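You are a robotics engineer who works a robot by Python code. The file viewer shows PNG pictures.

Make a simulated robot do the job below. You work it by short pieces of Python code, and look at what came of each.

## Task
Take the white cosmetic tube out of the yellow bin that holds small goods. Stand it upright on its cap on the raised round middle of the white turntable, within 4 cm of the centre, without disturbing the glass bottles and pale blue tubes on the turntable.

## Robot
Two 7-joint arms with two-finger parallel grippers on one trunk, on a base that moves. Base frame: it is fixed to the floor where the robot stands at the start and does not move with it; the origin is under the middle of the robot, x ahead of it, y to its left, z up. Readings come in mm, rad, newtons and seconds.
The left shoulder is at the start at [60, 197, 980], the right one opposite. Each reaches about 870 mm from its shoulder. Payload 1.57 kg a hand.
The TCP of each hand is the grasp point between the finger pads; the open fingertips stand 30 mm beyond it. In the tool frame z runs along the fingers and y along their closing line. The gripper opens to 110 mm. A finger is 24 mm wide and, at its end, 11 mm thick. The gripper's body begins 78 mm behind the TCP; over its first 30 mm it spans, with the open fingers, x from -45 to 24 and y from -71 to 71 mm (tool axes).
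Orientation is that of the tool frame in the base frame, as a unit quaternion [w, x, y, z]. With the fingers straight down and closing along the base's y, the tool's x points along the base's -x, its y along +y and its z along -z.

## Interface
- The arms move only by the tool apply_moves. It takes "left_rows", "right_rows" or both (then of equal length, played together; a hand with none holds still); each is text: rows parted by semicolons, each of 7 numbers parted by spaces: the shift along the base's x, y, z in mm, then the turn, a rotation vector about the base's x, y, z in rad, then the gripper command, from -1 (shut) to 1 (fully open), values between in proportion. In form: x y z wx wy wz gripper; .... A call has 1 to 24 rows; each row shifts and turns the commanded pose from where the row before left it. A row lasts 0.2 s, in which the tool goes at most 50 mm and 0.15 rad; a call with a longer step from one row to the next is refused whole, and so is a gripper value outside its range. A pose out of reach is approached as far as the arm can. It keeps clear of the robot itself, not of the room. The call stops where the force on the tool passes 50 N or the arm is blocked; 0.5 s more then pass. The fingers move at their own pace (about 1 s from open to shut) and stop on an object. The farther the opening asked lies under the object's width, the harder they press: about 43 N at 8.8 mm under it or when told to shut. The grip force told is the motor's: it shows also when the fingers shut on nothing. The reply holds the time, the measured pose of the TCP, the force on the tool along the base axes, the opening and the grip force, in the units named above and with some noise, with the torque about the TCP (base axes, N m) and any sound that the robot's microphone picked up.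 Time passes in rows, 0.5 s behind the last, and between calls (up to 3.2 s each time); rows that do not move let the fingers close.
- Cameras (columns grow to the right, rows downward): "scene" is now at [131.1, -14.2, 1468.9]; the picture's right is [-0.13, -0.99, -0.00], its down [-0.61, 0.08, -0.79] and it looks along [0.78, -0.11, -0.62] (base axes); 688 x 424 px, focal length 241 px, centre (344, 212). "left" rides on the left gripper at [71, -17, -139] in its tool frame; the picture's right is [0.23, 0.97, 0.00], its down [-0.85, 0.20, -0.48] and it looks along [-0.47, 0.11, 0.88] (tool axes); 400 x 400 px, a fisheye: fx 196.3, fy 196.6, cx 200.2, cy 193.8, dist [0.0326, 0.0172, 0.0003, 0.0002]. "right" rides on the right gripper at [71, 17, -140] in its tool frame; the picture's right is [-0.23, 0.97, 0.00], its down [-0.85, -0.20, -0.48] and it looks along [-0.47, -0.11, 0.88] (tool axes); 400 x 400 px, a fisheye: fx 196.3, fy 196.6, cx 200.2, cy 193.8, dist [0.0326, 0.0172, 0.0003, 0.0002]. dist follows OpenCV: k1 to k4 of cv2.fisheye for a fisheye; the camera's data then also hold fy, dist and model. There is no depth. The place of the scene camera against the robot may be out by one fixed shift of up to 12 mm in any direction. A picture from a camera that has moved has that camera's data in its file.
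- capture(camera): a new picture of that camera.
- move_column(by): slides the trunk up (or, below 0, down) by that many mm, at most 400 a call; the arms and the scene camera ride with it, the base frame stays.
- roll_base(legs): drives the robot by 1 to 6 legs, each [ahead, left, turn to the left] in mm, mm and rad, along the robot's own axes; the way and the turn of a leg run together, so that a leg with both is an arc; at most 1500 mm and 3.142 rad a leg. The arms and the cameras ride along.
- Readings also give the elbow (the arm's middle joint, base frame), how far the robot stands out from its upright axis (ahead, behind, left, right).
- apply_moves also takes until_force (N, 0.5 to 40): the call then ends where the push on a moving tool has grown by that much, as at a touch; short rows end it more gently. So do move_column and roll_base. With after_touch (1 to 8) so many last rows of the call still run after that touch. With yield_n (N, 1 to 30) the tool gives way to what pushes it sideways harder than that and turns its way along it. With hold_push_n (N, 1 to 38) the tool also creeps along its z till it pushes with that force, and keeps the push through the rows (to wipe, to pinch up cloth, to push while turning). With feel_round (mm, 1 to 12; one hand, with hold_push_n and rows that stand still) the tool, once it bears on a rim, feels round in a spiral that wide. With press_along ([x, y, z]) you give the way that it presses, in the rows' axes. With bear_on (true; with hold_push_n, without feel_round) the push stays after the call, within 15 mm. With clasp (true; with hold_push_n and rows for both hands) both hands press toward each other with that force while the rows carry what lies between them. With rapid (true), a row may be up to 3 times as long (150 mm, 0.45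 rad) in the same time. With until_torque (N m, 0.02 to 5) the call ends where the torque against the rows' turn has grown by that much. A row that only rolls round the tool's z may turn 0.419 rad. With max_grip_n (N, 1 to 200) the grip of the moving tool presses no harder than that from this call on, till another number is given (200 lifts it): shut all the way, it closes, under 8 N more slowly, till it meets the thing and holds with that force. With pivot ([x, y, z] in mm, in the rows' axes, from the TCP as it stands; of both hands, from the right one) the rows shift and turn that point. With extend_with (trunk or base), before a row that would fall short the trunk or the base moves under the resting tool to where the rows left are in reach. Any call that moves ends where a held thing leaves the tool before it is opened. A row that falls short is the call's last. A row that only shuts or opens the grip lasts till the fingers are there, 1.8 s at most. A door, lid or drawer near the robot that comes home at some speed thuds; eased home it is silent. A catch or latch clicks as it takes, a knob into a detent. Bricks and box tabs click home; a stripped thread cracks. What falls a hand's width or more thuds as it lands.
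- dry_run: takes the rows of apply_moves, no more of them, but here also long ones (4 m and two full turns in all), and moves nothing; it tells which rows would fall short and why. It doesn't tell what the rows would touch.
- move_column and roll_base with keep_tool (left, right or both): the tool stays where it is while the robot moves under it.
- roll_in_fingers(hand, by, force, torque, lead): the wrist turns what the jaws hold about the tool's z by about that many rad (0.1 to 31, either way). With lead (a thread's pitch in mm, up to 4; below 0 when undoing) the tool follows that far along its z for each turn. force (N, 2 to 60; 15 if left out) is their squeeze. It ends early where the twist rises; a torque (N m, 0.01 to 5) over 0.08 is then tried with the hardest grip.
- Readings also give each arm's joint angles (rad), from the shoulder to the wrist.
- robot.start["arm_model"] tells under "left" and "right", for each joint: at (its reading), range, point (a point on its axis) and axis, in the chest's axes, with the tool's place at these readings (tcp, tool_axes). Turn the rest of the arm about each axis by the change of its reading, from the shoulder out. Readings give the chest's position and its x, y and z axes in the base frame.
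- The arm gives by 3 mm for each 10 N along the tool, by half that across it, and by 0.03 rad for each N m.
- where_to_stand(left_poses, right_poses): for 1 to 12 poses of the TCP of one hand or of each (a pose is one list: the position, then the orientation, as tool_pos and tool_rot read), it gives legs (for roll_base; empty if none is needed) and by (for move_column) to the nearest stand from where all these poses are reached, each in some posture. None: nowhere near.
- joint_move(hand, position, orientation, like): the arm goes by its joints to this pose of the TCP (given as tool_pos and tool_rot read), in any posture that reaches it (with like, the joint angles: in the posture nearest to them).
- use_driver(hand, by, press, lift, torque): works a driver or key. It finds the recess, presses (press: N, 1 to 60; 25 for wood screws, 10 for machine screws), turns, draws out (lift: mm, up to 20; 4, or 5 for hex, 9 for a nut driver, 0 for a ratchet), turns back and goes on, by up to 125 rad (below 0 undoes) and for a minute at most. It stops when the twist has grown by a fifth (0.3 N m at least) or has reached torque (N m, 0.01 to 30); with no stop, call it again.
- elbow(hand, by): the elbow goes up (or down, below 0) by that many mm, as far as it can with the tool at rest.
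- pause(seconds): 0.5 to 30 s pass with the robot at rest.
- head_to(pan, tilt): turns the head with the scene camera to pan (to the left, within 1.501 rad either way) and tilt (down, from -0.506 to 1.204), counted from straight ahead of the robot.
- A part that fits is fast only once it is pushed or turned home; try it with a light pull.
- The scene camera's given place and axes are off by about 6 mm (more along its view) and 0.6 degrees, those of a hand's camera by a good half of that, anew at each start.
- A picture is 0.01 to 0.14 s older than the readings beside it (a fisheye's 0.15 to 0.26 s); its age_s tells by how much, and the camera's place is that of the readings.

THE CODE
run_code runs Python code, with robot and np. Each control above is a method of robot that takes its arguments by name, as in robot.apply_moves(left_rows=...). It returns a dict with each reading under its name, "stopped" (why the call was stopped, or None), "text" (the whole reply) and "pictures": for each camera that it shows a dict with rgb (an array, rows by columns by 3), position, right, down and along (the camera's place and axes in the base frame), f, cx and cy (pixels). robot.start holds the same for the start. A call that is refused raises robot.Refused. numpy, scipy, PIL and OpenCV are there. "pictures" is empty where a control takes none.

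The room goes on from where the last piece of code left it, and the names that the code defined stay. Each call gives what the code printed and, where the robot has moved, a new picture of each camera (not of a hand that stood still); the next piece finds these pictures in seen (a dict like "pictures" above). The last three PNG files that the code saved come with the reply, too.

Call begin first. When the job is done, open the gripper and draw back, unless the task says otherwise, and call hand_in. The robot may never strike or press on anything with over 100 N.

Request:
begin()

```text
The code runs in /workdir/runs/start0.
clock: 0.0
left_tool_pos: [369.5, 89.5, 1043.8]
left_tool_rot: [-0.001, 0.0, 1.0, 0.0]
left_force: [0.8, 0.4, 0.0]
left_torque: [-0.01, -0.02, 0.02]
left_opening: 110.1
left_gripper_force: 0.1
left_joint angles: [-0.229, -0.063, 0.099, 1.758, 0.007, 1.447, 0.326]
left_elbow: [74.4, 188.8, 1291.5]
right_tool_pos: [348.5, -285.9, 1031.8]
right_tool_rot: [-0.001, -0.001, 1.0, 0.0]
right_force: [0.4, 0.0, 0.2]
right_torque: [0.0, 0.0, 0.02]
right_opening: 110.0
right_gripper_force: 0.1
right_joint angles: [0.204, -0.148, -0.082, 1.887, -0.012, 1.403, -0.284]
right_elbow: [49.4, -198.6, 1290.4]
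trunk travel left (down, up): [-475.0, 515.0]
robot x, y, heading: [2.3, -2.3, -0.004]
stands out: [417.0, 290.0, 277.0, 357.0]
chest position: [0.6, -0.6, 978.7]
chest axes: [[1.0, 0.0, -0.0012], [0.0, 1.0, 0.0005], [0.0012, -0.0005, 1.0]]
head pan, tilt: [-0.134, 0.665]
at 0 s; pictures: scene, right, left
```

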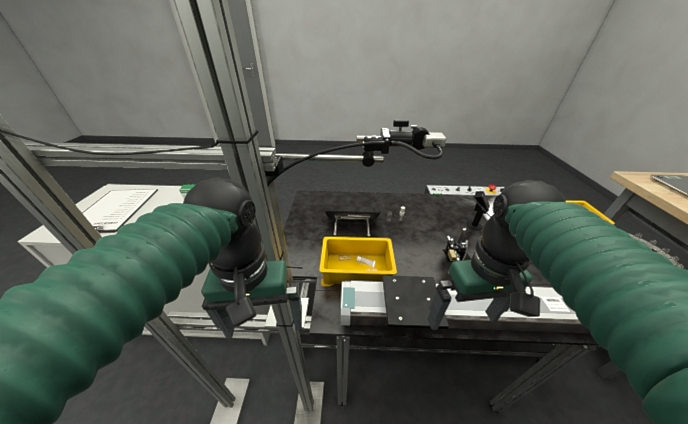

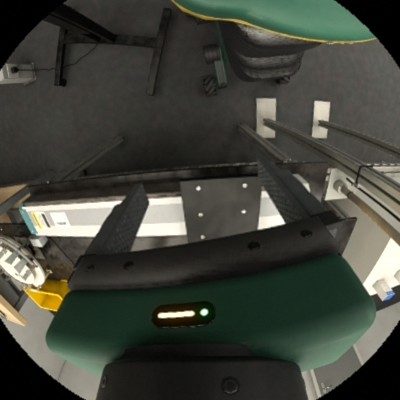

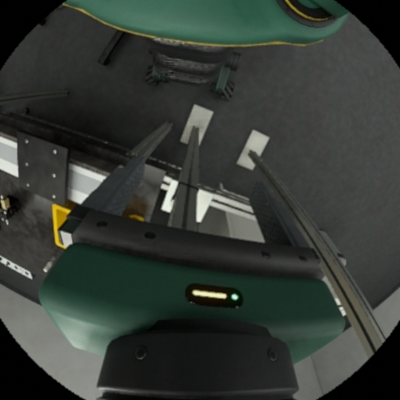

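```python
from PIL import Image
import cv2, json
print(robot.start.keys())
for k,v in robot.start.items():
    if k not in('pictures','text'): print(k,v)
for c,p in robot.start['pictures'].items():
    print(c,{k:(v if k!='rgb' else v.shape) for k,v in p.items()})
def save(p,name,scale=2,crop=None):
    im=Image.fromarray(np.asarray(p['rgb']).astype(np.uint8))
    if crop: im=im.crop(crop)
    im=im.resize((int(im.width*scale),int(im.height*scale)),Image.LANCZOS); im.save(name)
save(robot.start['pictures']['scene'],'s.png',2)
save(robot.start['pictures']['scene'],'s2.png',5,(290,160,500,340))
print([m for m in dir(robot) if not m.startswith('_')])
```

```text
dict_keys(['stopped', 'text', 'clock', 'left_tool_pos', 'left_tool_rot', 'left_force', 'left_torque', 'left_opening', 'left_gripper_force', 'left_joint angles', 'left_elbow', 'right_tool_pos', 'right_tool_rot', 'right_force', 'right_torque', 'right_opening', 'right_gripper_force', 'right_joint angles', 'right_elbow', 'trunk travel left (down, up)', 'robot x, y, heading', 'stands out', 'chest position', 'chest axes', 'head pan, tilt', 'pictures', 'arm_model'])
stopped None
clock 0.0
left_tool_pos [369.5, 89.5, 1043.8]
left_tool_rot [-0.001, 0.0, 1.0, 0.0]
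left_force [0.8, 0.4, 0.0]
left_torque [-0.01, -0.02, 0.02]
left_opening 110.1
left_gripper_force 0.1
left_joint angles [-0.229, -0.063, 0.099, 1.758, 0.007, 1.447, 0.326]
left_elbow [74.4, 188.8, 1291.5]
right_tool_pos [348.5, -285.9, 1031.8]
right_tool_rot [-0.001, -0.001, 1.0, 0.0]
right_force [0.4, 0.0, 0.2]
right_torque [0.0, 0.0, 0.02]
right_opening 110.0
right_gripper_force 0.1
right_joint angles [0.204, -0.148, -0.082, 1.887, -0.012, 1.403, -0.284]
right_elbow [49.4, -198.6, 1290.4]
trunk travel left (down, up) [-475.0, 515.0]
robot x, y, heading [2.3, -2.3, -0.004]
stands out [417.0, 290.0, 277.0, 357.0]
chest position [0.6, -0.6, 978.7]
chest axes [[1.0, 0.0, -0.0012], [0.0, 1.0, 0.0005], [0.0012, -0.0005, 1.0]]
head pan, tilt [-0.134, 0.665]
arm_model {'left': {'at': [-0.22794, -0.06301, 0.09966, 1.75737, 0.00628, 1.44688, 0.32673], 'range': [[-2.25147, 2.25147], [-0.31416, 2.70526], [-2.56563, 2.56563], [0.03491, 2.56563], [-2.86234, 2.86234], [-2.00713, 2.00713], [-3.00197, 3.00197]], 'point': [[59.0, 197.6, -99.1], [58.9, 197.7, 0.9], [53.0, 199.0, 93.9], [73.0, 190.8, 313.2], [170.1, 157.7, 336.3], [367.8, 90.7, 310.6], [367.9, 90.7, 240.6]], 'axis': [[-0.0012, 0.0005, 1.0], [0.226, 0.9741, -0.0002], [0.0625, -0.0147, -0.9979], [0.3217, 0.9468, 0.0062], [-0.94, 0.3185, 0.1223], [0.3209, 0.9471, -0.0001], [-0.0012, 0.0005, 1.0]], 'slides': [False, False, False, False, False, False, False], 'tcp': [368.1, 90.6, 67.6], 'tool_axes': [[-1.0, 0.0, -0.0012], [0.0, 1.0, -0.0005], [0.0012, -0.0005, -1.0]]}, 'right': {'at': [0.20508, -0.14923, -0.08238, 1.8867, -0.01222, 1.40359, -0.28449], 'range': [[-2.25147, 2.25147], [-0.31416, 2.70526], [-2.56563, 2.56563], [0.03491, 2.56563], [-2.86234, 2.86234], [-2.00713, 2.00713], [-3.00197, 3.00197]], 'point': [[59.0, -196.8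, -98.9], [58.9, -196.7, 1.1], [45.2, -193.8, 93.3], [46.9, -197.1, 313.5], [146.2, -226.6, 332.2], [345.3, -284.9, 297.5], [345.4, -284.9, 227.5]], 'axis': [[0.0012, -0.0005, -1.0], [0.2036, 0.9791, -0.0002], [-0.1467, 0.0308, 0.9887], [0.2826, 0.9591, 0.0121], [0.9466, -0.2769, -0.1651], [0.2807, 0.9598, 0.0], [0.0013, -0.0003, -1.0]], 'slides': [False, False, False, False, False, False, False], 'tcp': [345.6, -284.9, 54.5], 'tool_axes': [[-1.0, 0.0001, -0.0013], [0.0001, 1.0, -0.0003], [0.0013, -0.0003, -1.0]]}}
scene {'position': array([ 131.1,  -14.2, 1468.9]), 'right': array([-1.345e-01, -9.909e-01, -3.000e-04]), 'down': array([-0.6125,  0.0834, -0.7861]), 'along': array([ 0.779 , -0.1055, -0.6181]), 'f': 240.9, 'cx': 344.0, 'cy': 212.0, 'age_s': 0.033, 'rgb': (424, 688, 3)}
right {'position': array([ 275.6, -271.9, 1172.1]), 'right': array([2.281e-01, 9.736e-01, 6.000e-04]), 'down': array([ 0.8557, -0.2008,  0.4769]), 'along': array([ 0.4645, -0.1083, -0.8789]), 'f': 196.3, 'cx': 200.2, 'cy': 193.8, 'fy': 196.6, 'dist': array([0.0326, 0.0172, 0.0003, 0.0002]), 'model': 'fisheye', 'age_s': 0.254, 'rgb': (400, 400, 3)}
left {'position': array([ 299.1,   72.1, 1184. ]), 'right': array([-2.272e-01,  9.738e-01,  9.000e-04]), 'down': array([0.8555, 0.1992, 0.478 ]), 'along': array([ 0.4654,  0.1094, -0.8784]), 'f': 196.3, 'cx': 200.2, 'cy': 193.8, 'fy': 196.6, 'dist': array([0.0326, 0.0172, 0.0003, 0.0002]), 'model': 'fisheye', 'age_s': 0.211, 'rgb': (400, 400, 3)}
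['Refused', 'start']
at 0 s; pictures: s.png, s2.png
```

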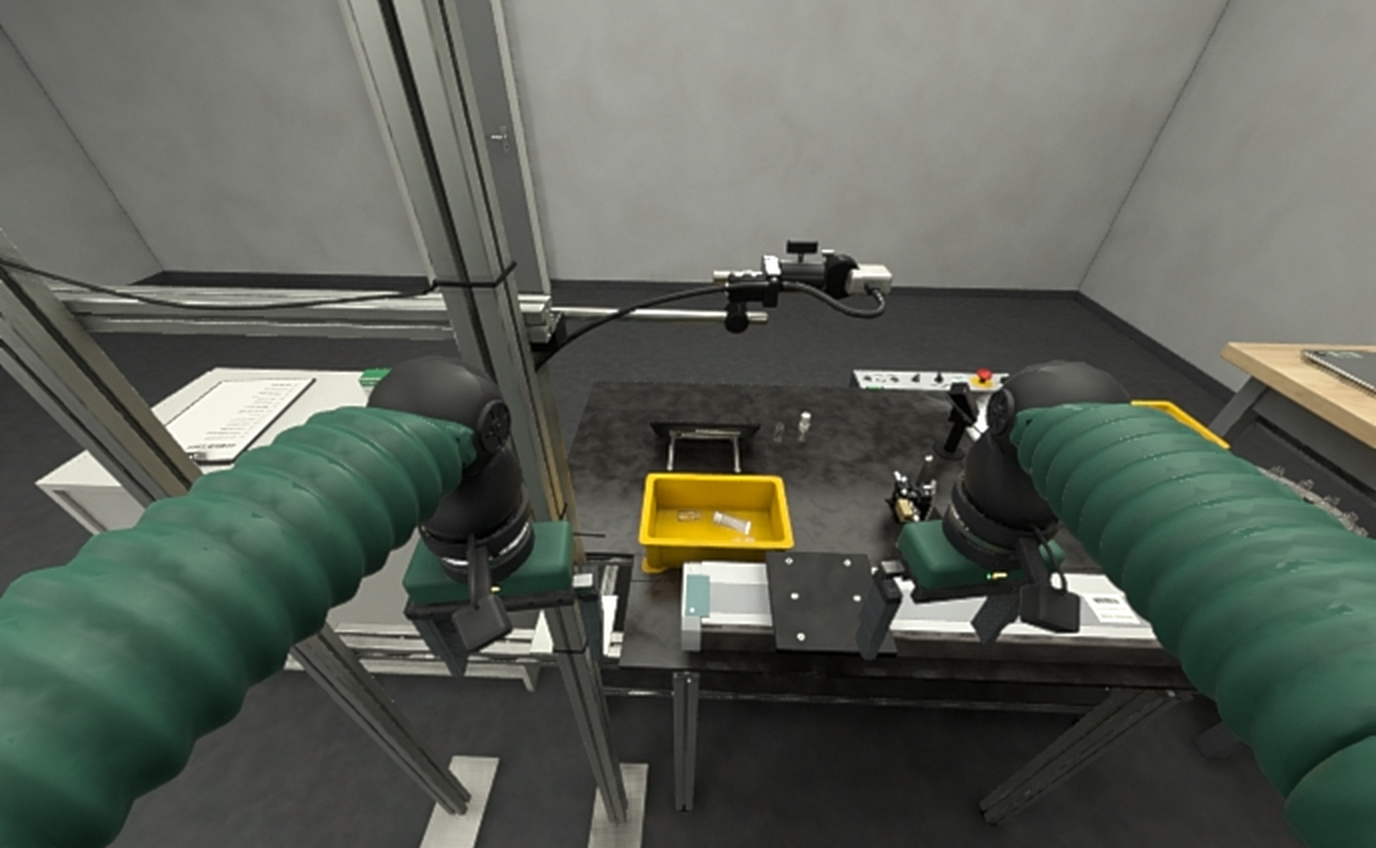

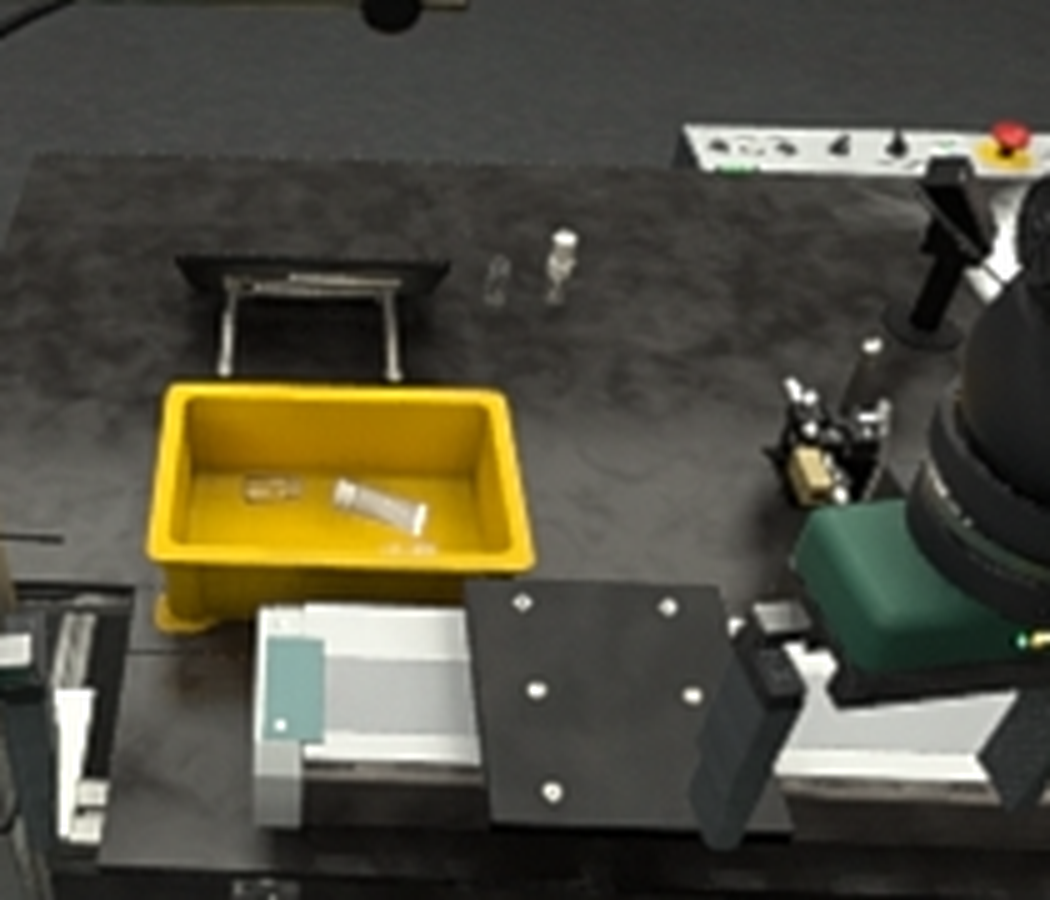

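```python
from scipy.spatial.transform import Rotation as R
def ray(p,u,v):
    if p.get('model')=='fisheye':
        K=np.array([[p['f'],0,p['cx']],[0,p['fy'],p['cy']],[0,0,1]])
        x=(u-p['cx'])/p['f'];y=(v-p['cy'])/p['fy'];td=np.hypot(x,y);k=p['dist'];t=td
        for i in range(20): t=td/(1+k[0]*t**2+k[1]*t**4+k[2]*t**6+k[3]*t**8)
        d=np.array([np.sin(t)*x/max(td,1e-9),np.sin(t)*y/max(td,1e-9),np.cos(t)])
    else:
        d=np.array([(u-p['cx'])/p['f'],(v-p['cy'])/p['f'],1.]);d/=np.linalg.norm(d)
    return np.array(p['position'],float), d[0]*np.array(p['right'])+d[1]*np.array(p['down'])+d[2]*np.array(p['along'])
def proj(p,X):
    d=np.array(X,float)-p['position'];x,y,z=d@p['right'],d@p['down'],d@p['along']
    if p.get('model')=='fisheye':
        r=np.hypot(x,y);t=np.arctan2(r,z);k=p['dist'];td=t*(1+k[0]*t**2+k[1]*t**4+k[2]*t**6+k[3]*t**8)
        return np.array([p['cx']+p['f']*td*x/r,p['cy']+p['fy']*td*y/r])
    return np.array([p['cx']+p['f']*x/z,p['cy']+p['f']*y/z])
def onz(p,u,v,z):
    o,d=ray(p,u,v);return o+d*(z-o[2])/d[2]
def tri(*obs):
    A=np.zeros((3,3));b=np.zeros(3);rs=[]
    for p,u,v in obs:
        o,d=ray(p,u,v);M=np.eye(3)-np.outer(d,d);A+=M;b+=M@o;rs.append((o,M))
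    X=np.linalg.solve(A,b)
    return X.round(1),[round(float(np.linalg.norm(M@(X-o))),1) for o,M in rs]
np.set_printoptions(suppress=True,precision=3)
P={}
P['s0']=robot.start['pictures']['scene']
r=robot.head_to(pan=-0.8,tilt=0.6)
print(r['text'])
P['s1']=robot.capture(camera='scene')['pictures']['scene']
save(P['s1'],'s.png',2)
```

```text
clock: 1.4
left_tool_pos: [369.7, 89.1, 1043.4]
left_tool_rot: [-0.001, 0.0, 1.0, 0.0]
left_force: [-0.2, -0.6, 0.7]
left_torque: [-0.01, 0.03, -0.02]
left_opening: 110.1
left_gripper_force: 0.1
left_joint angles: [-0.229, -0.061, 0.099, 1.756, 0.005, 1.447, 0.328]
left_elbow: [74.4, 188.6, 1293.4]
right_tool_pos: [348.2, -285.8, 1031.8]
right_tool_rot: [-0.001, -0.001, 1.0, 0.001]
right_force: [0.1, 0.1, -0.2]
right_torque: [0.0, 0.0, 0.0]
right_opening: 110.0
right_gripper_force: 0.0
right_joint angles: [0.204, -0.15, -0.082, 1.887, -0.012, 1.405, -0.284]
right_elbow: [49.4, -198.6, 1290.4]
trunk travel left (down, up): [-475.0, 515.0]
robot x, y, heading: [2.3, -2.3, -0.004]
stands out: [418.0, 290.0, 277.0, 357.0]
chest position: [0.7, -0.6, 978.7]
chest axes: [[1.0, 0.0, -0.0012], [0.0, 1.0, 0.0005], [0.0012, -0.0005, 1.0]]
head pan, tilt: [-0.798, 0.6]
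at 1 s; pictures: scene, s.png
```

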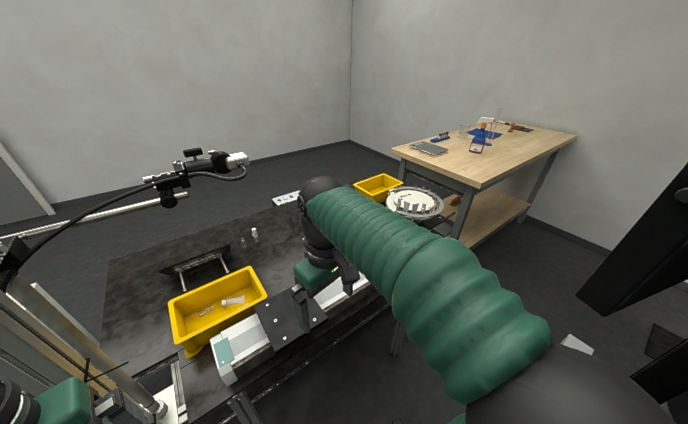

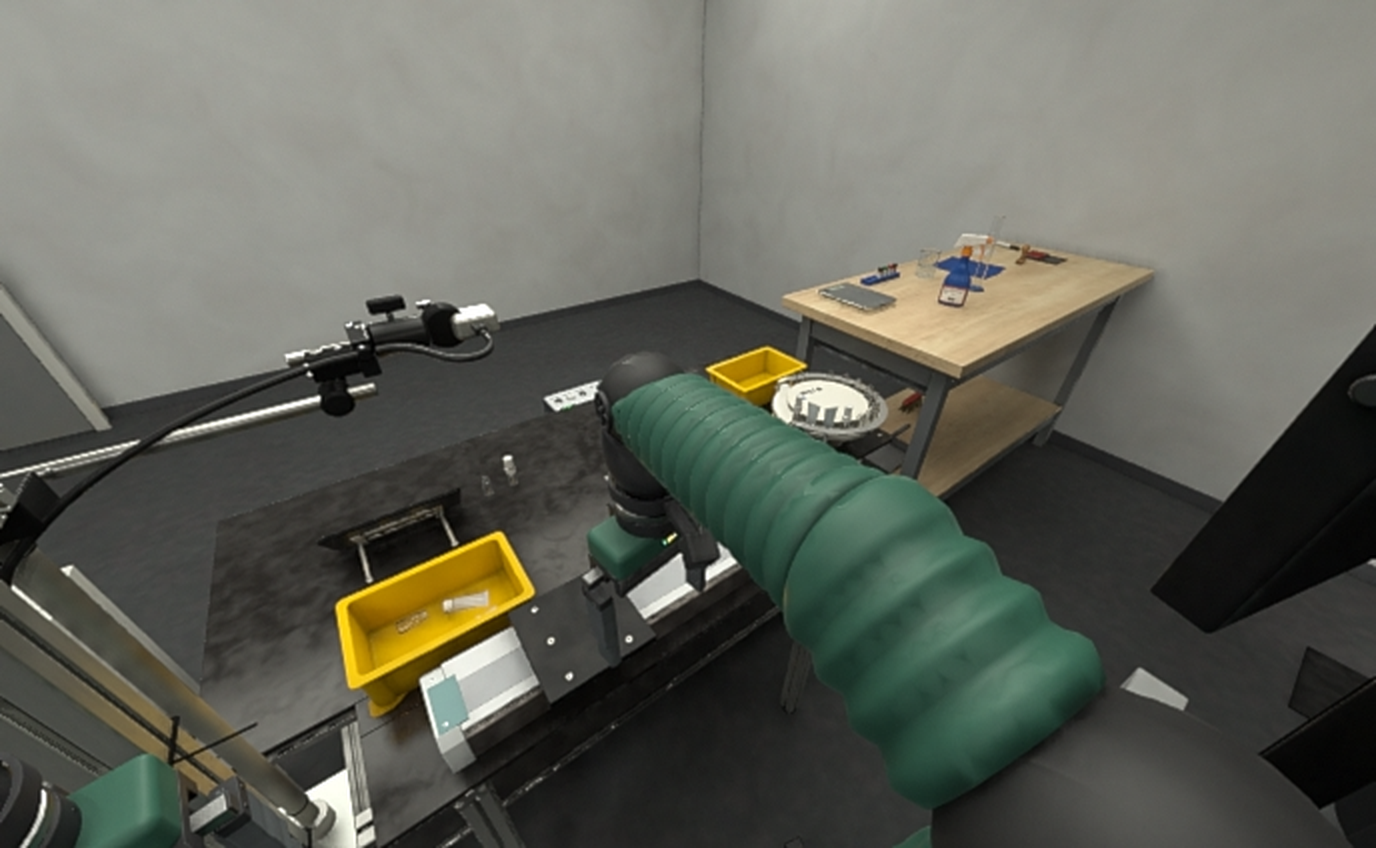

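```python
save(P['s1'],'s3.png',7,(340,160,460,250))
r=robot.head_to(pan=-1.5,tilt=0.7)
P['s2']=robot.capture(camera='scene')['pictures']['scene']
save(P['s2'],'s.png',2)
r=robot.head_to(pan=0.9,tilt=0.6)
P['s3']=robot.capture(camera='scene')['pictures']['scene']
save(P['s3'],'s2.png',2)
```

```text
at 6 s; pictures: scene, s3.png, s.png, s2.png
```

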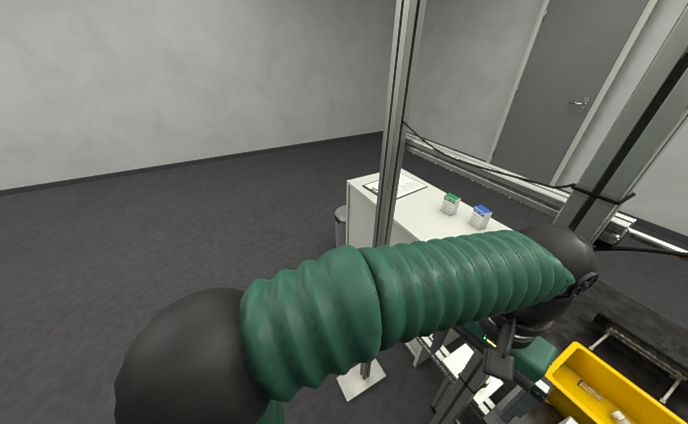

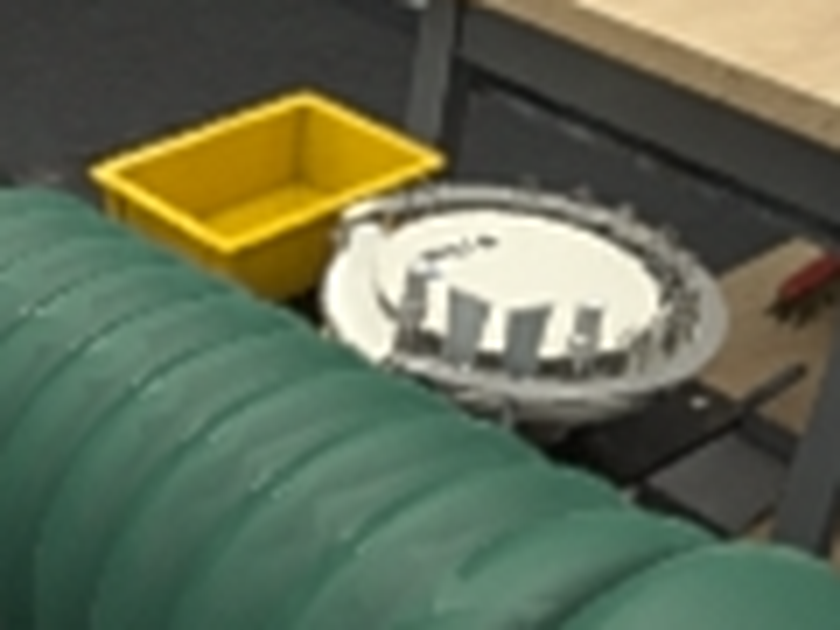

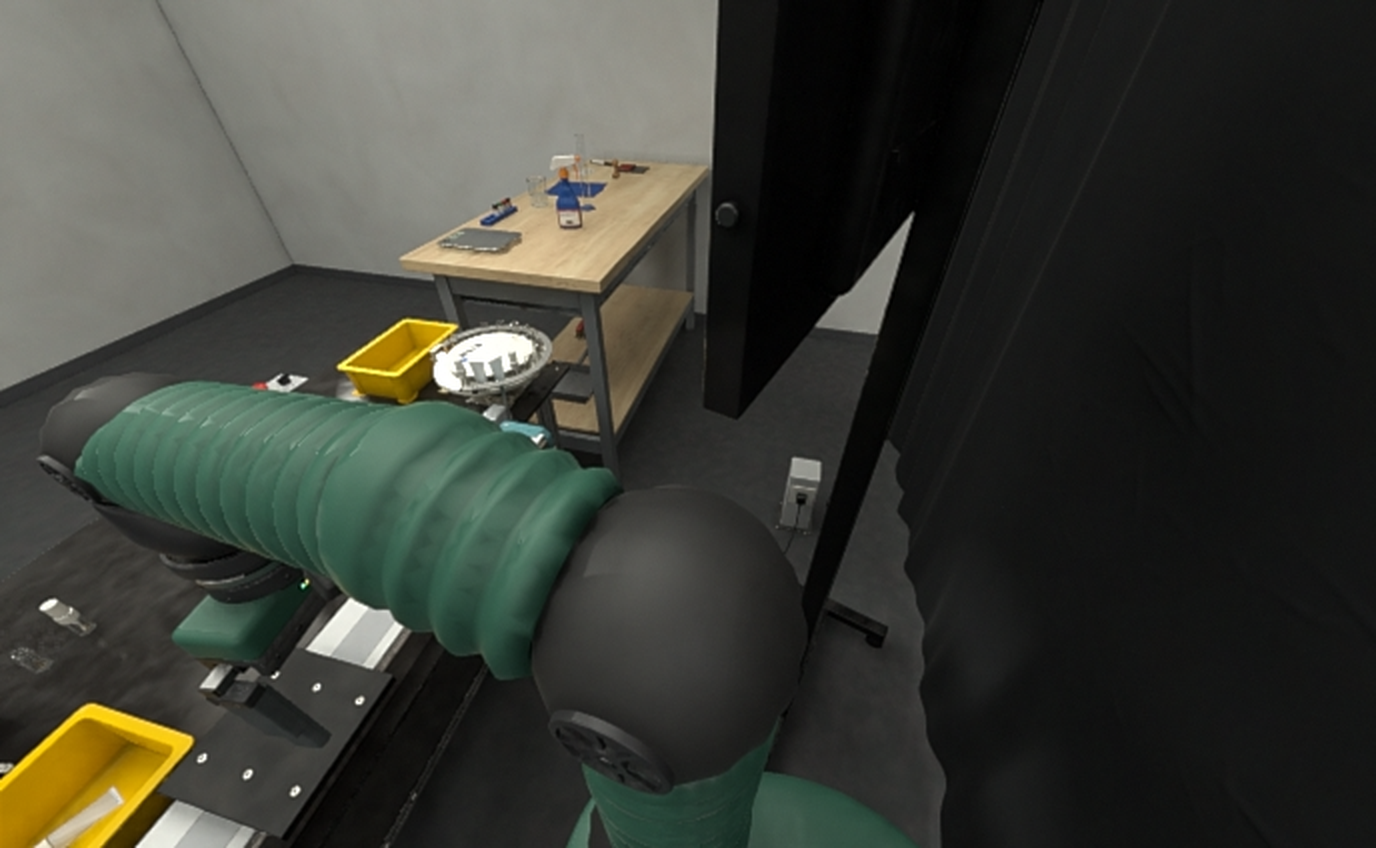

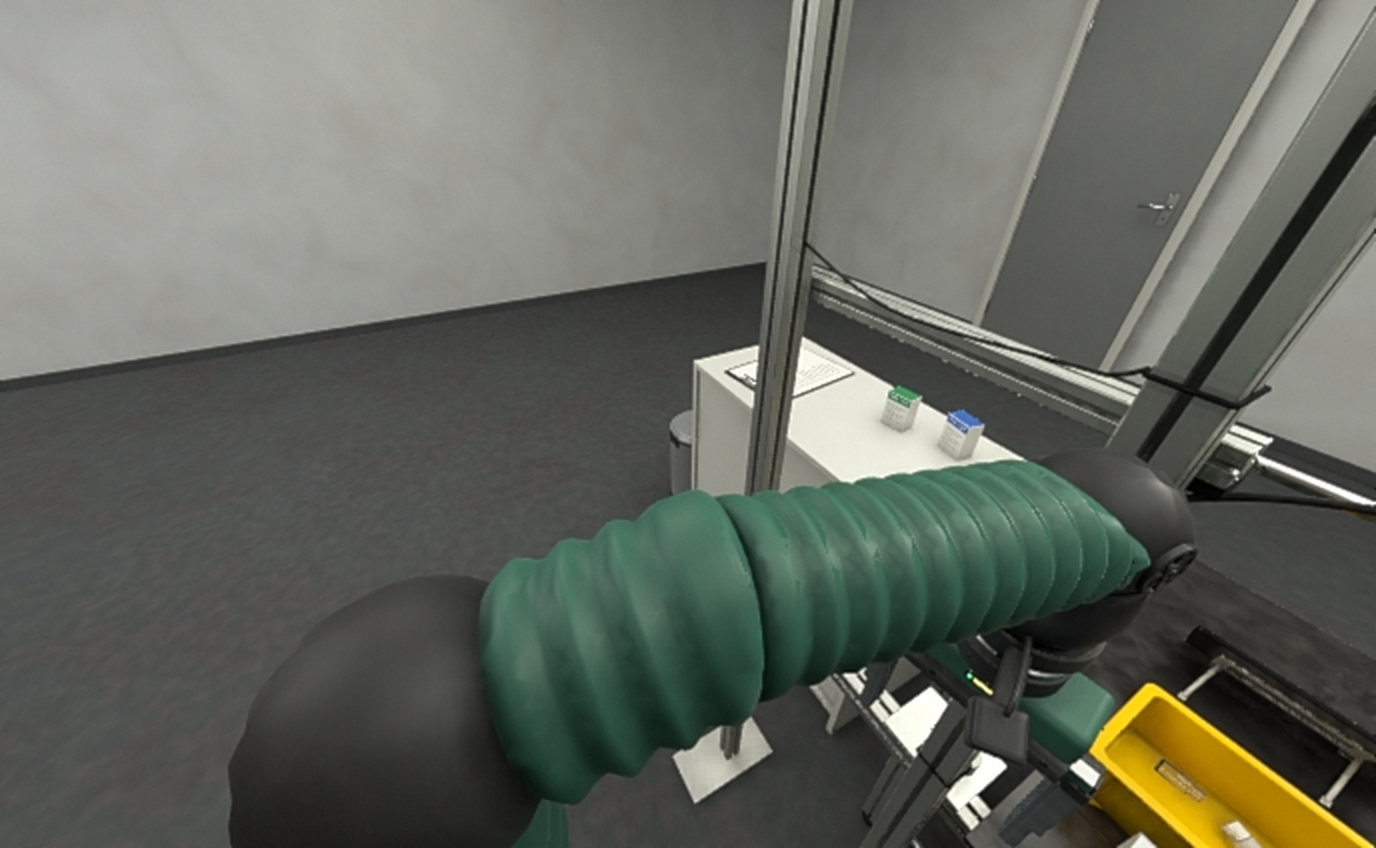

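```python
for k in P: print(k,P[k]['position'])
s0,s1,s2,s3=[P[k] for k in('s0','s1','s2','s3')]
print('bin far right',tri((s0,781/2,477/2),(s1,500/2,533/2),(s2,90/2,705/2)))
print('bin near right',tri((s0,793/2,547/2),(s1,536/2,594/2),(s2,193/2,740/2)))
print('bin far left',tri((s0,648/2,475/2),(s1,336/2,603/2),(s3,1152/2,684/2)))
print('bin near left',tri((s0,640/2,543/2),(s1,348/2,688/2),(s3,1090/2,748/2)))
print('bottle',tri((s0,805/2,415/2),(s1,508/2,459/2),(s2,47/2,605/2)))
print('boom cam',tri((s0,890/2,275/2),(s1,495/2,315/2)))
print('boom knob',tri((s0,737/2,322/2),(s1,338/2,402/2)))
print('turntable',tri((s1,828/2,400/2),(s2,495/2,357/2)))
print('bench corner',tri((s1,961/2,368/2),(s2,600/2,283/2)))
print('black corner',tri((s1,1210/2,631/2),(s2,738/2,418/2)),tri((s1,1153/2,592/2),(s2,703/2,407/2)))
print('black knob',tri((s1,1366/2,391/2),(s2,728/2,212/2)))
print('floor things',onz(s2,880/2,640/2,0),onz(s2,795/2,527/2,0),onz(s2,900/2,460/2,0),onz(s2,940/2,800/2,0), onz(s2,612/2,468/2,0),onz(s1,790/2,712/2,0),onz(s0,684/2,808/2,0),onz(s0,990/2,820/2,0),onz(s0,615/2,820/2,0))
```

```text
s0 [ 131.1  -14.2 1468.9]
s1 [ 103.9  -74.6 1475.5]
s2 [  38.7  -99.2 1465.7]
s3 [  95.8   80.2 1475.6]
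bin far right (array([ 695. , -251.7,  894.6]), [4.1, 2.6, 5.8])
bin near right (array([ 545.2, -226.2,  904.7]), [6.0, 0.4, 6.3])
bin far left (array([712.9, -27.4, 906.6]), [1.6, 8.0, 7.6])
bin near left (array([571.5,  -5.3, 912.7]), [1.2, 7.9, 6.8])
bottle (array([ 869.4, -356.4,  888.7]), [7.8, 1.0, 8.8])
boom cam (array([ 536.6, -257.2, 1302.6]), [0.5, 0.5])
boom knob (array([ 523.1, -112.4, 1273.9]), [2.5, 2.5])
turntable (array([  597.3, -1105.1,   810.6]), [1.7, 1.7])
bench corner (array([  381.4, -1392.7,   882. ]), [5.2, 5.2])
black corner (array([  23.8, -330.6, 1276.2]), [1.0, 1.0]) (array([  45.8, -335.3, 1279.4]), [1.4, 1.4])
black knob (array([  36.8, -340.8, 1393.2]), [2.1, 2.1])
floor things [-503.514 -848.627    0.   ] [ -284.573 -1265.938     0.   ] [ -775.434 -1662.859     0.   ] [-557.45  -453.674    0.   ] [  463.137 -1524.732     0.   ] [ 366.325 -766.534    0.   ] [475.654 -50.553   0.   ] [ 353.304 -778.699    0.   ] [474.985 117.315   0.   ]
at 6 s; pictures: none, as the robot has not moved
```

```python
def look(pan,tilt,key):
    robot.head_to(pan=pan,tilt=tilt); P[key]=robot.capture(camera='scene')['pictures']['scene']; return P[key]
def saveg(p,name,scale=2,crop=None,g=0.55):
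    a=(255*(np.asarray(p['rgb'])/255.)**g).astype(np.uint8)
    save({'rgb':a},name,scale,crop)
saveg(look(-1.5,0.0,'s4'),'s.png')
saveg(look(-1.5,1.2,'s5'),'s2.png')
P['r0']=robot.capture(camera='right')['pictures']['right']
saveg(P['r0'],'s3.png',3)
```

```text
at 10 s; pictures: scene, s.png, s2.png, s3.png
```

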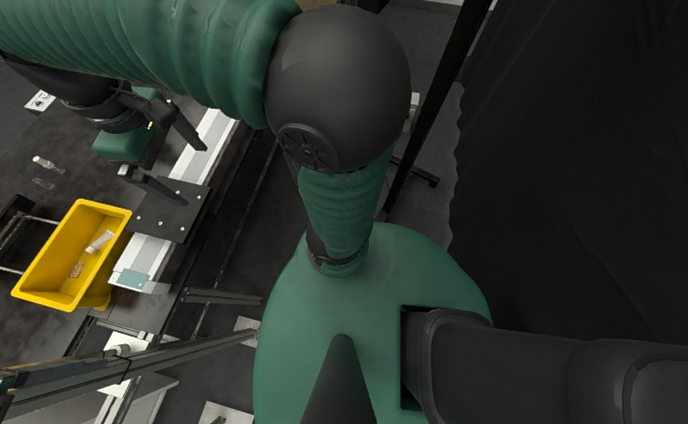

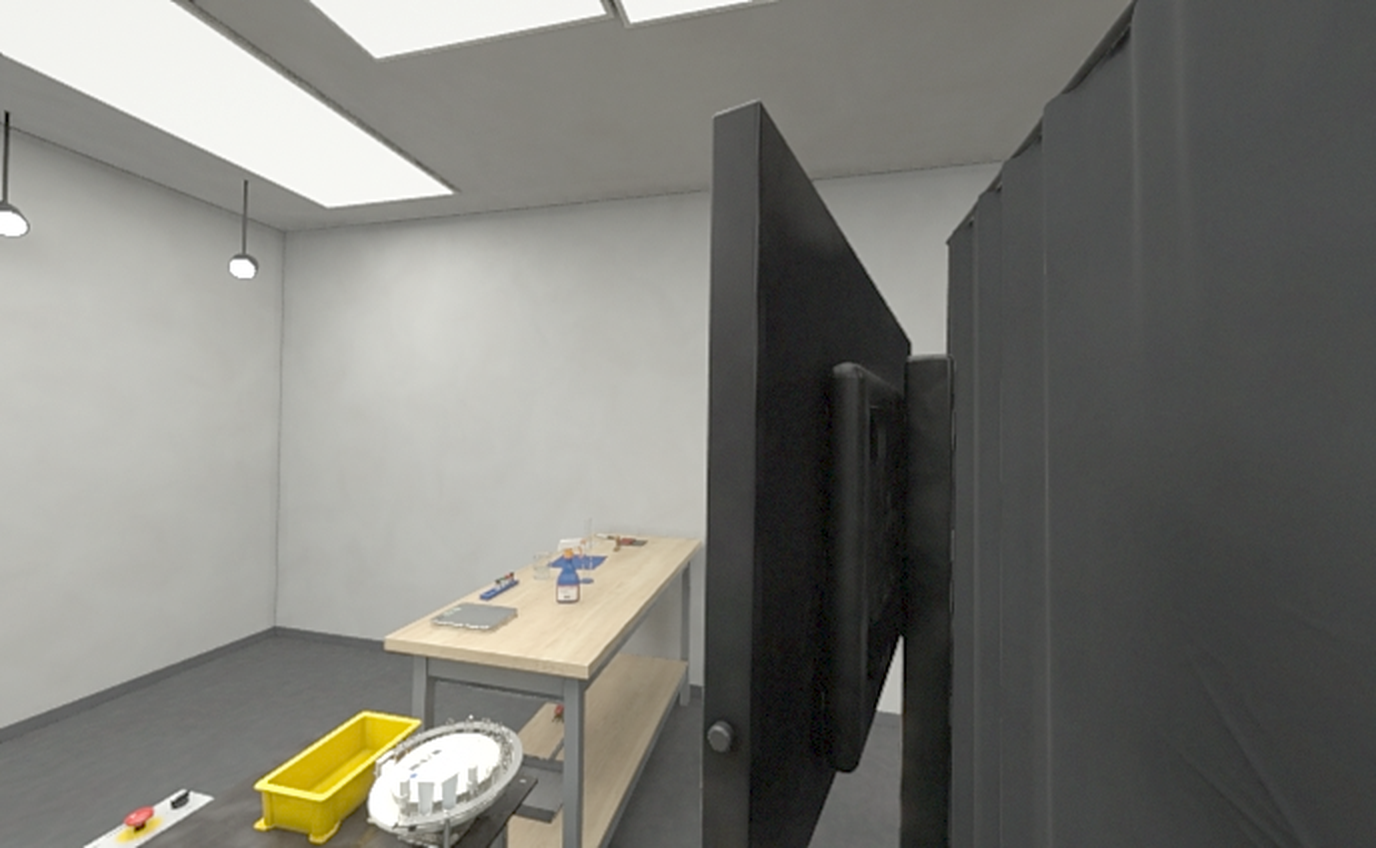

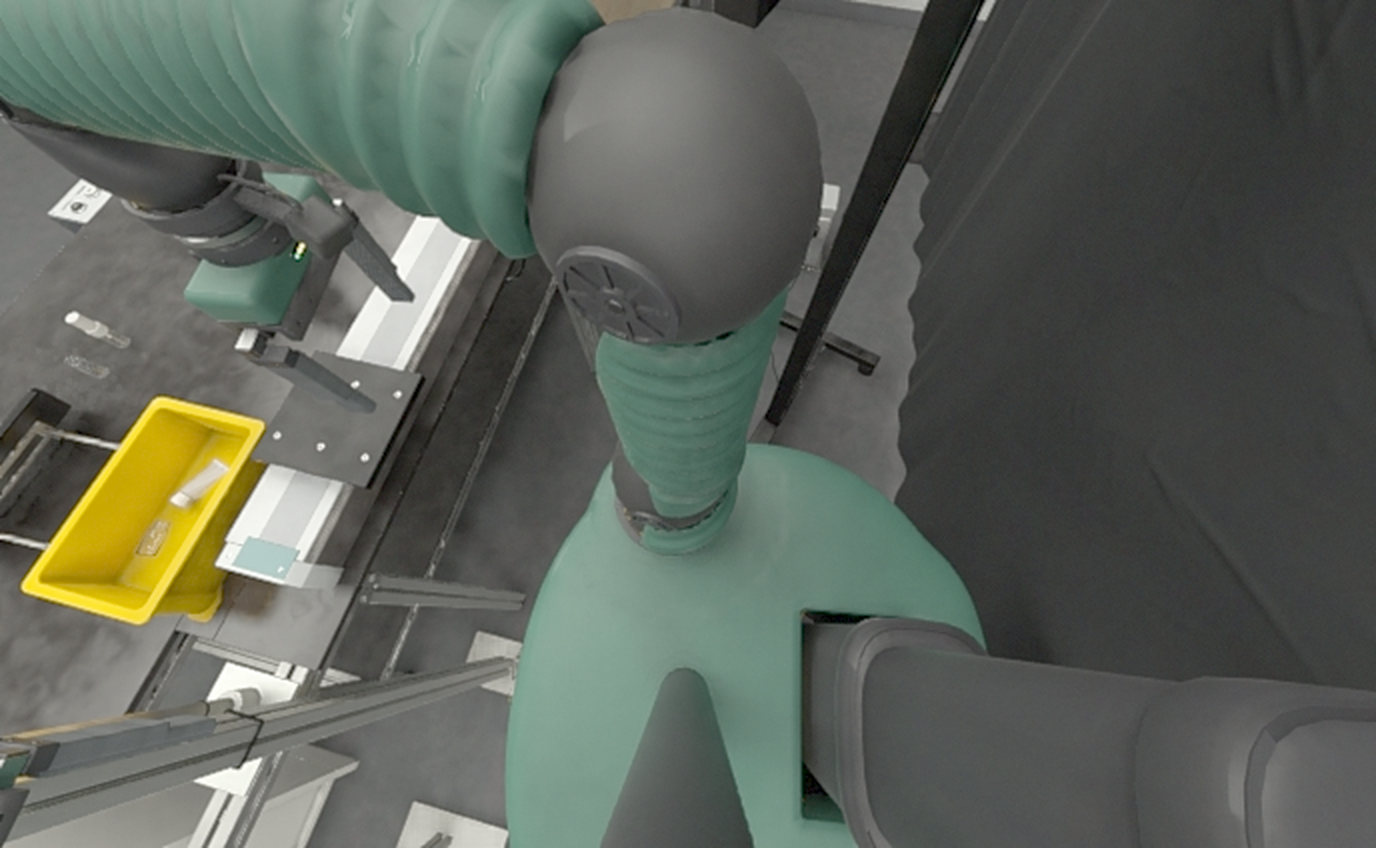

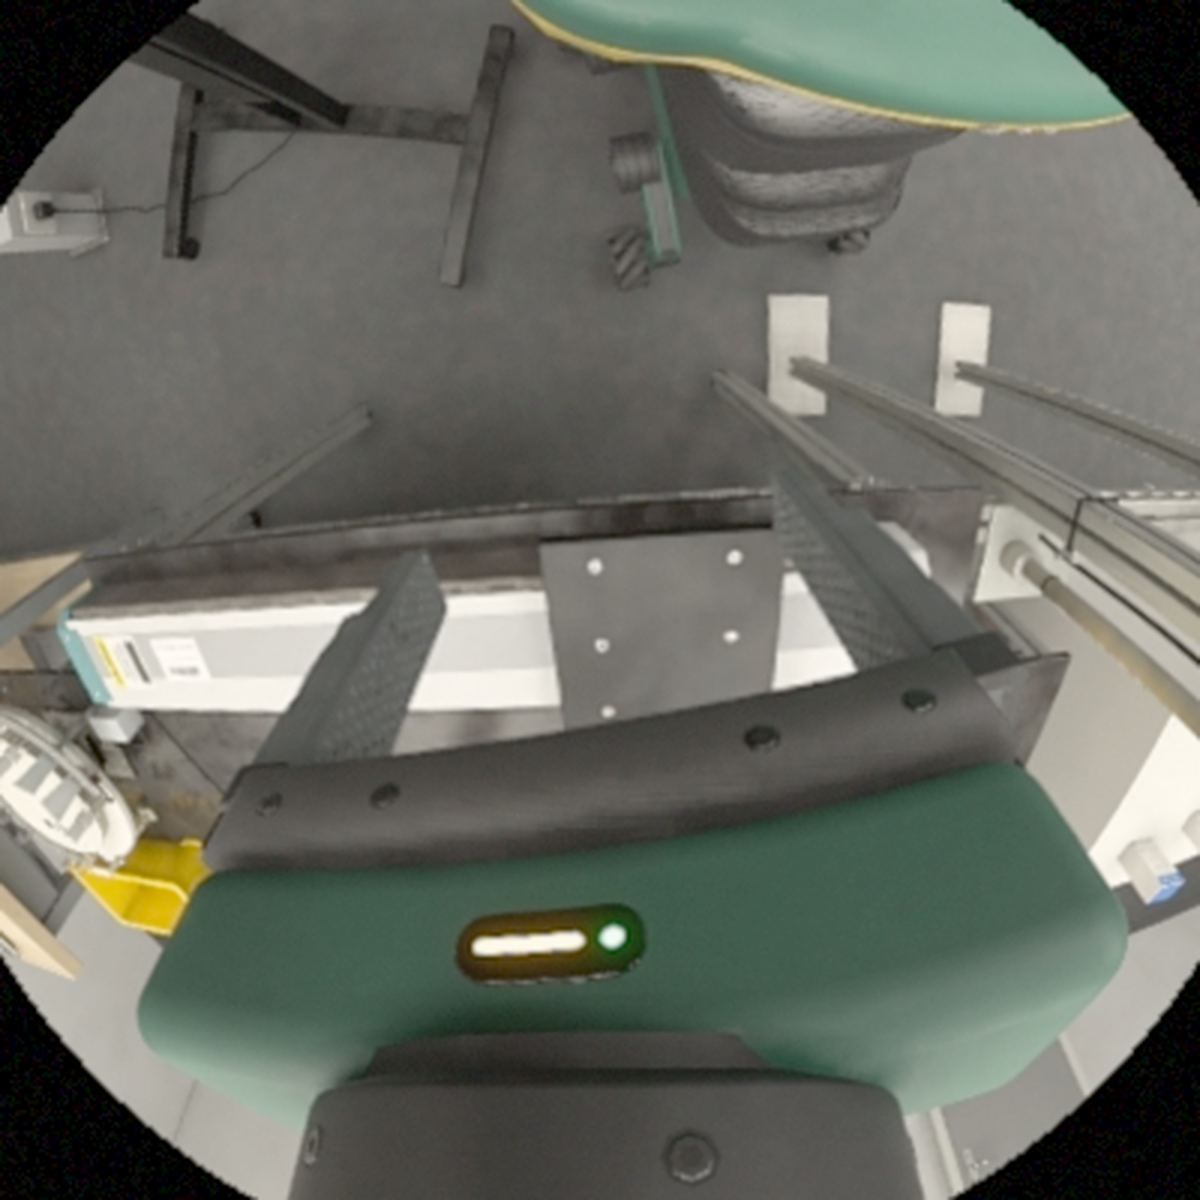

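```python
r0=P['r0'];s4=P['s4'];s5=P['s5']
for n,(u,v,z) in dict(footN_front=(452,285,70),footN_back=(503,30,70),footF_front=(178,257,70),footF_back=(190,85,70),post=(330,115,70),wheel=(628,260,50),wheelL=(850,240,50),leg1=(368,412,0),leg2=(718,378,0),box=(90,215,0),plate1=(770,297,0),plate2=(828,297,0),plate3=(826,414,0),post1=(795,365,0),post2=(958,370,0)).items():
    print(n,onz(r0,u/3,v/3,z))
print('plate screws')
print(tri((r0,595/3,567/3),(s0,857/2,639/2)) )
print(tri((r0,735/3,557/3),(s0,801/2,637/2),(s1,569/2,677/2),(s5,365/2,457/2)) )
print(tri((r0,731/3,636/3),(s0,795/2,596/2),(s1,551/2,641/2),(s5,320/2,447/2)) )
print(tri((r0,602/3,645/3),(s0,857/2,598/2)) )
print(tri((r0,608/3,712/3),(s0,847/2,563/2),(s2,317/2,687/2)) )
print('turntable',tri((s1,828/2,400/2),(s2,495/2,357/2),(s4,448/2,770/2),(r0,40/3,790/3)))
print('monitor corners',tri((s1,1210/2,631/2),(s2,738/2,418/2)),tri((s1,1366/2,391/2),(s2,728/2,212/2),(s4,720/2,737/2)))
print('bin far right',tri((s0,781/2,477/2),(s1,500/2,533/2),(s2,90/2,705/2),(s5,158/2,397/2)))
print('bin near right',tri((s0,793/2,547/2),(s1,536/2,594/2),(s2,193/2,740/2),(s5,265/2,422/2)))
print('bin far left',tri((s0,648/2,475/2),(s1,336/2,603/2),(s3,1152/2,684/2),(s5,22/2,587/2)))
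print('bin near left',tri((s0,640/2,543/2),(s1,348/2,688/2),(s3,1090/2,748/2),(s5,143/2,623/2)))
```

```text
footN_front [ 202.695 -529.743   70.   ]
footN_back [-229.066 -324.958   70.   ]
footF_front [  -61.322 -1066.982    70.   ]
footF_back [-382.229 -929.693   70.   ]
post [-184.943 -664.259   70.   ]
wheel [ 239.33  -211.885   50.   ]
wheelL [267.978 209.568  50.   ]
leg1 [ 391.282 -796.652    0.   ]
leg2 [499.587 -83.765   0.   ]
box [ -285.982 -1324.571     0.   ]
plate1 [358.168  47.371   0.   ]
plate2 [375.081 166.86    0.   ]
plate3 [614.608 132.491   0.   ]
post1 [501.331  77.795   0.   ]
post2 [563.946 456.494   0.   ]
plate screws
(array([ 477.2, -324.1,  750.7]), [5.7, 5.7])
(array([ 462.2, -217.7,  819.1]), [4.9, 9.2, 8.1, 8.3])
(array([ 524. , -228.1,  820.9]), [5.2, 9.1, 7.1, 7.7])
(array([ 508.4, -324.5,  814.6]), [6.3, 6.3])
(array([ 555.2, -328.8,  816.2]), [18.9, 5.8, 24.2])
turntable (array([  556.6, -1011.8,   868.5]), [5.2, 8.1, 13.2, 2.3])
monitor corners (array([  23.8, -330.6, 1276.2]), [1.0, 1.0]) (array([  38.7, -332.6, 1395.6]), [1.9, 2.8, 1.6])
bin far right (array([ 706.4, -257.4,  882.9]), [4.6, 4.8, 5.3, 5.9])
bin near right (array([ 554.8, -231.8,  891.5]), [6.5, 2.5, 6.6, 6.1])
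bin far left (array([726.9, -30.5, 894.2]), [4.5, 7.9, 8.2, 7.8])
bin near left (array([584.3,  -7.4, 897.1]), [3.3, 8.7, 6.7, 6.2])
at 10 s; pictures: none, as the robot has not moved
```

```python
def brief(r,keys=('right',)):
    print('stopped',r['stopped'],'clock',r['clock'])
    for h in keys:
        print(h,r[h+'_tool_pos'],r[h+'_tool_rot'],'F',r[h+'_force'],'T',r[h+'_torque'],'open',r[h+'_opening'],r[h+'_gripper_force'],'\n  q',r[h+'_joint angles'],'elb',r[h+'_elbow'])
    print('base',r['robot x, y, heading'],'chest',r['chest position'],'out',r['stands out'])
    for l in r['text'].split('\n'):
        if l.split(':')[0] not in r or 'sound' in l: print('  >',l)
r=robot.move_column(by=-100,until_force=10); brief(r,('left','right'))
saveg(look(-0.134,0.5,'t0'),'s.png',g=0.7)
saveg(look(-1.2,0.5,'t1'),'s2.png',g=0.7)
P['r1']=robot.capture(camera='right')['pictures']['right']
P['l1']=robot.capture(camera='left')['pictures']['left']
saveg(P['l1'],'s3.png',3)
```

```text
stopped None clock 16.9
left [370.8, 89.4, 946.7] [-0.001, 0.0, 1.0, 0.0] F [0.3, -1.0, -0.5] T [-0.02, 0.03, -0.03] open 110.1 0.1 
  q [-0.209, -0.061, 0.119, 1.759, 0.007, 1.445, 0.326] elb [75.6, 187.9, 1192.2]
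right [347.5, -287.0, 930.4] [-0.001, -0.001, 1.0, 0.001] F [-0.4, 0.4, 0.5] T [-0.04, 0.03, -0.01] open 110.0 0.1 
  q [0.208, -0.147, -0.082, 1.888, -0.012, 1.4, -0.286] elb [50.3, -197.8, 1193.7]
base [2.3, -2.3, -0.004] chest [0.8, -0.7, 881.2] out [417.0, 290.0, 276.0, 357.0]
at 21 s; pictures: scene, right, left, s.png, s2.png, s3.png
```

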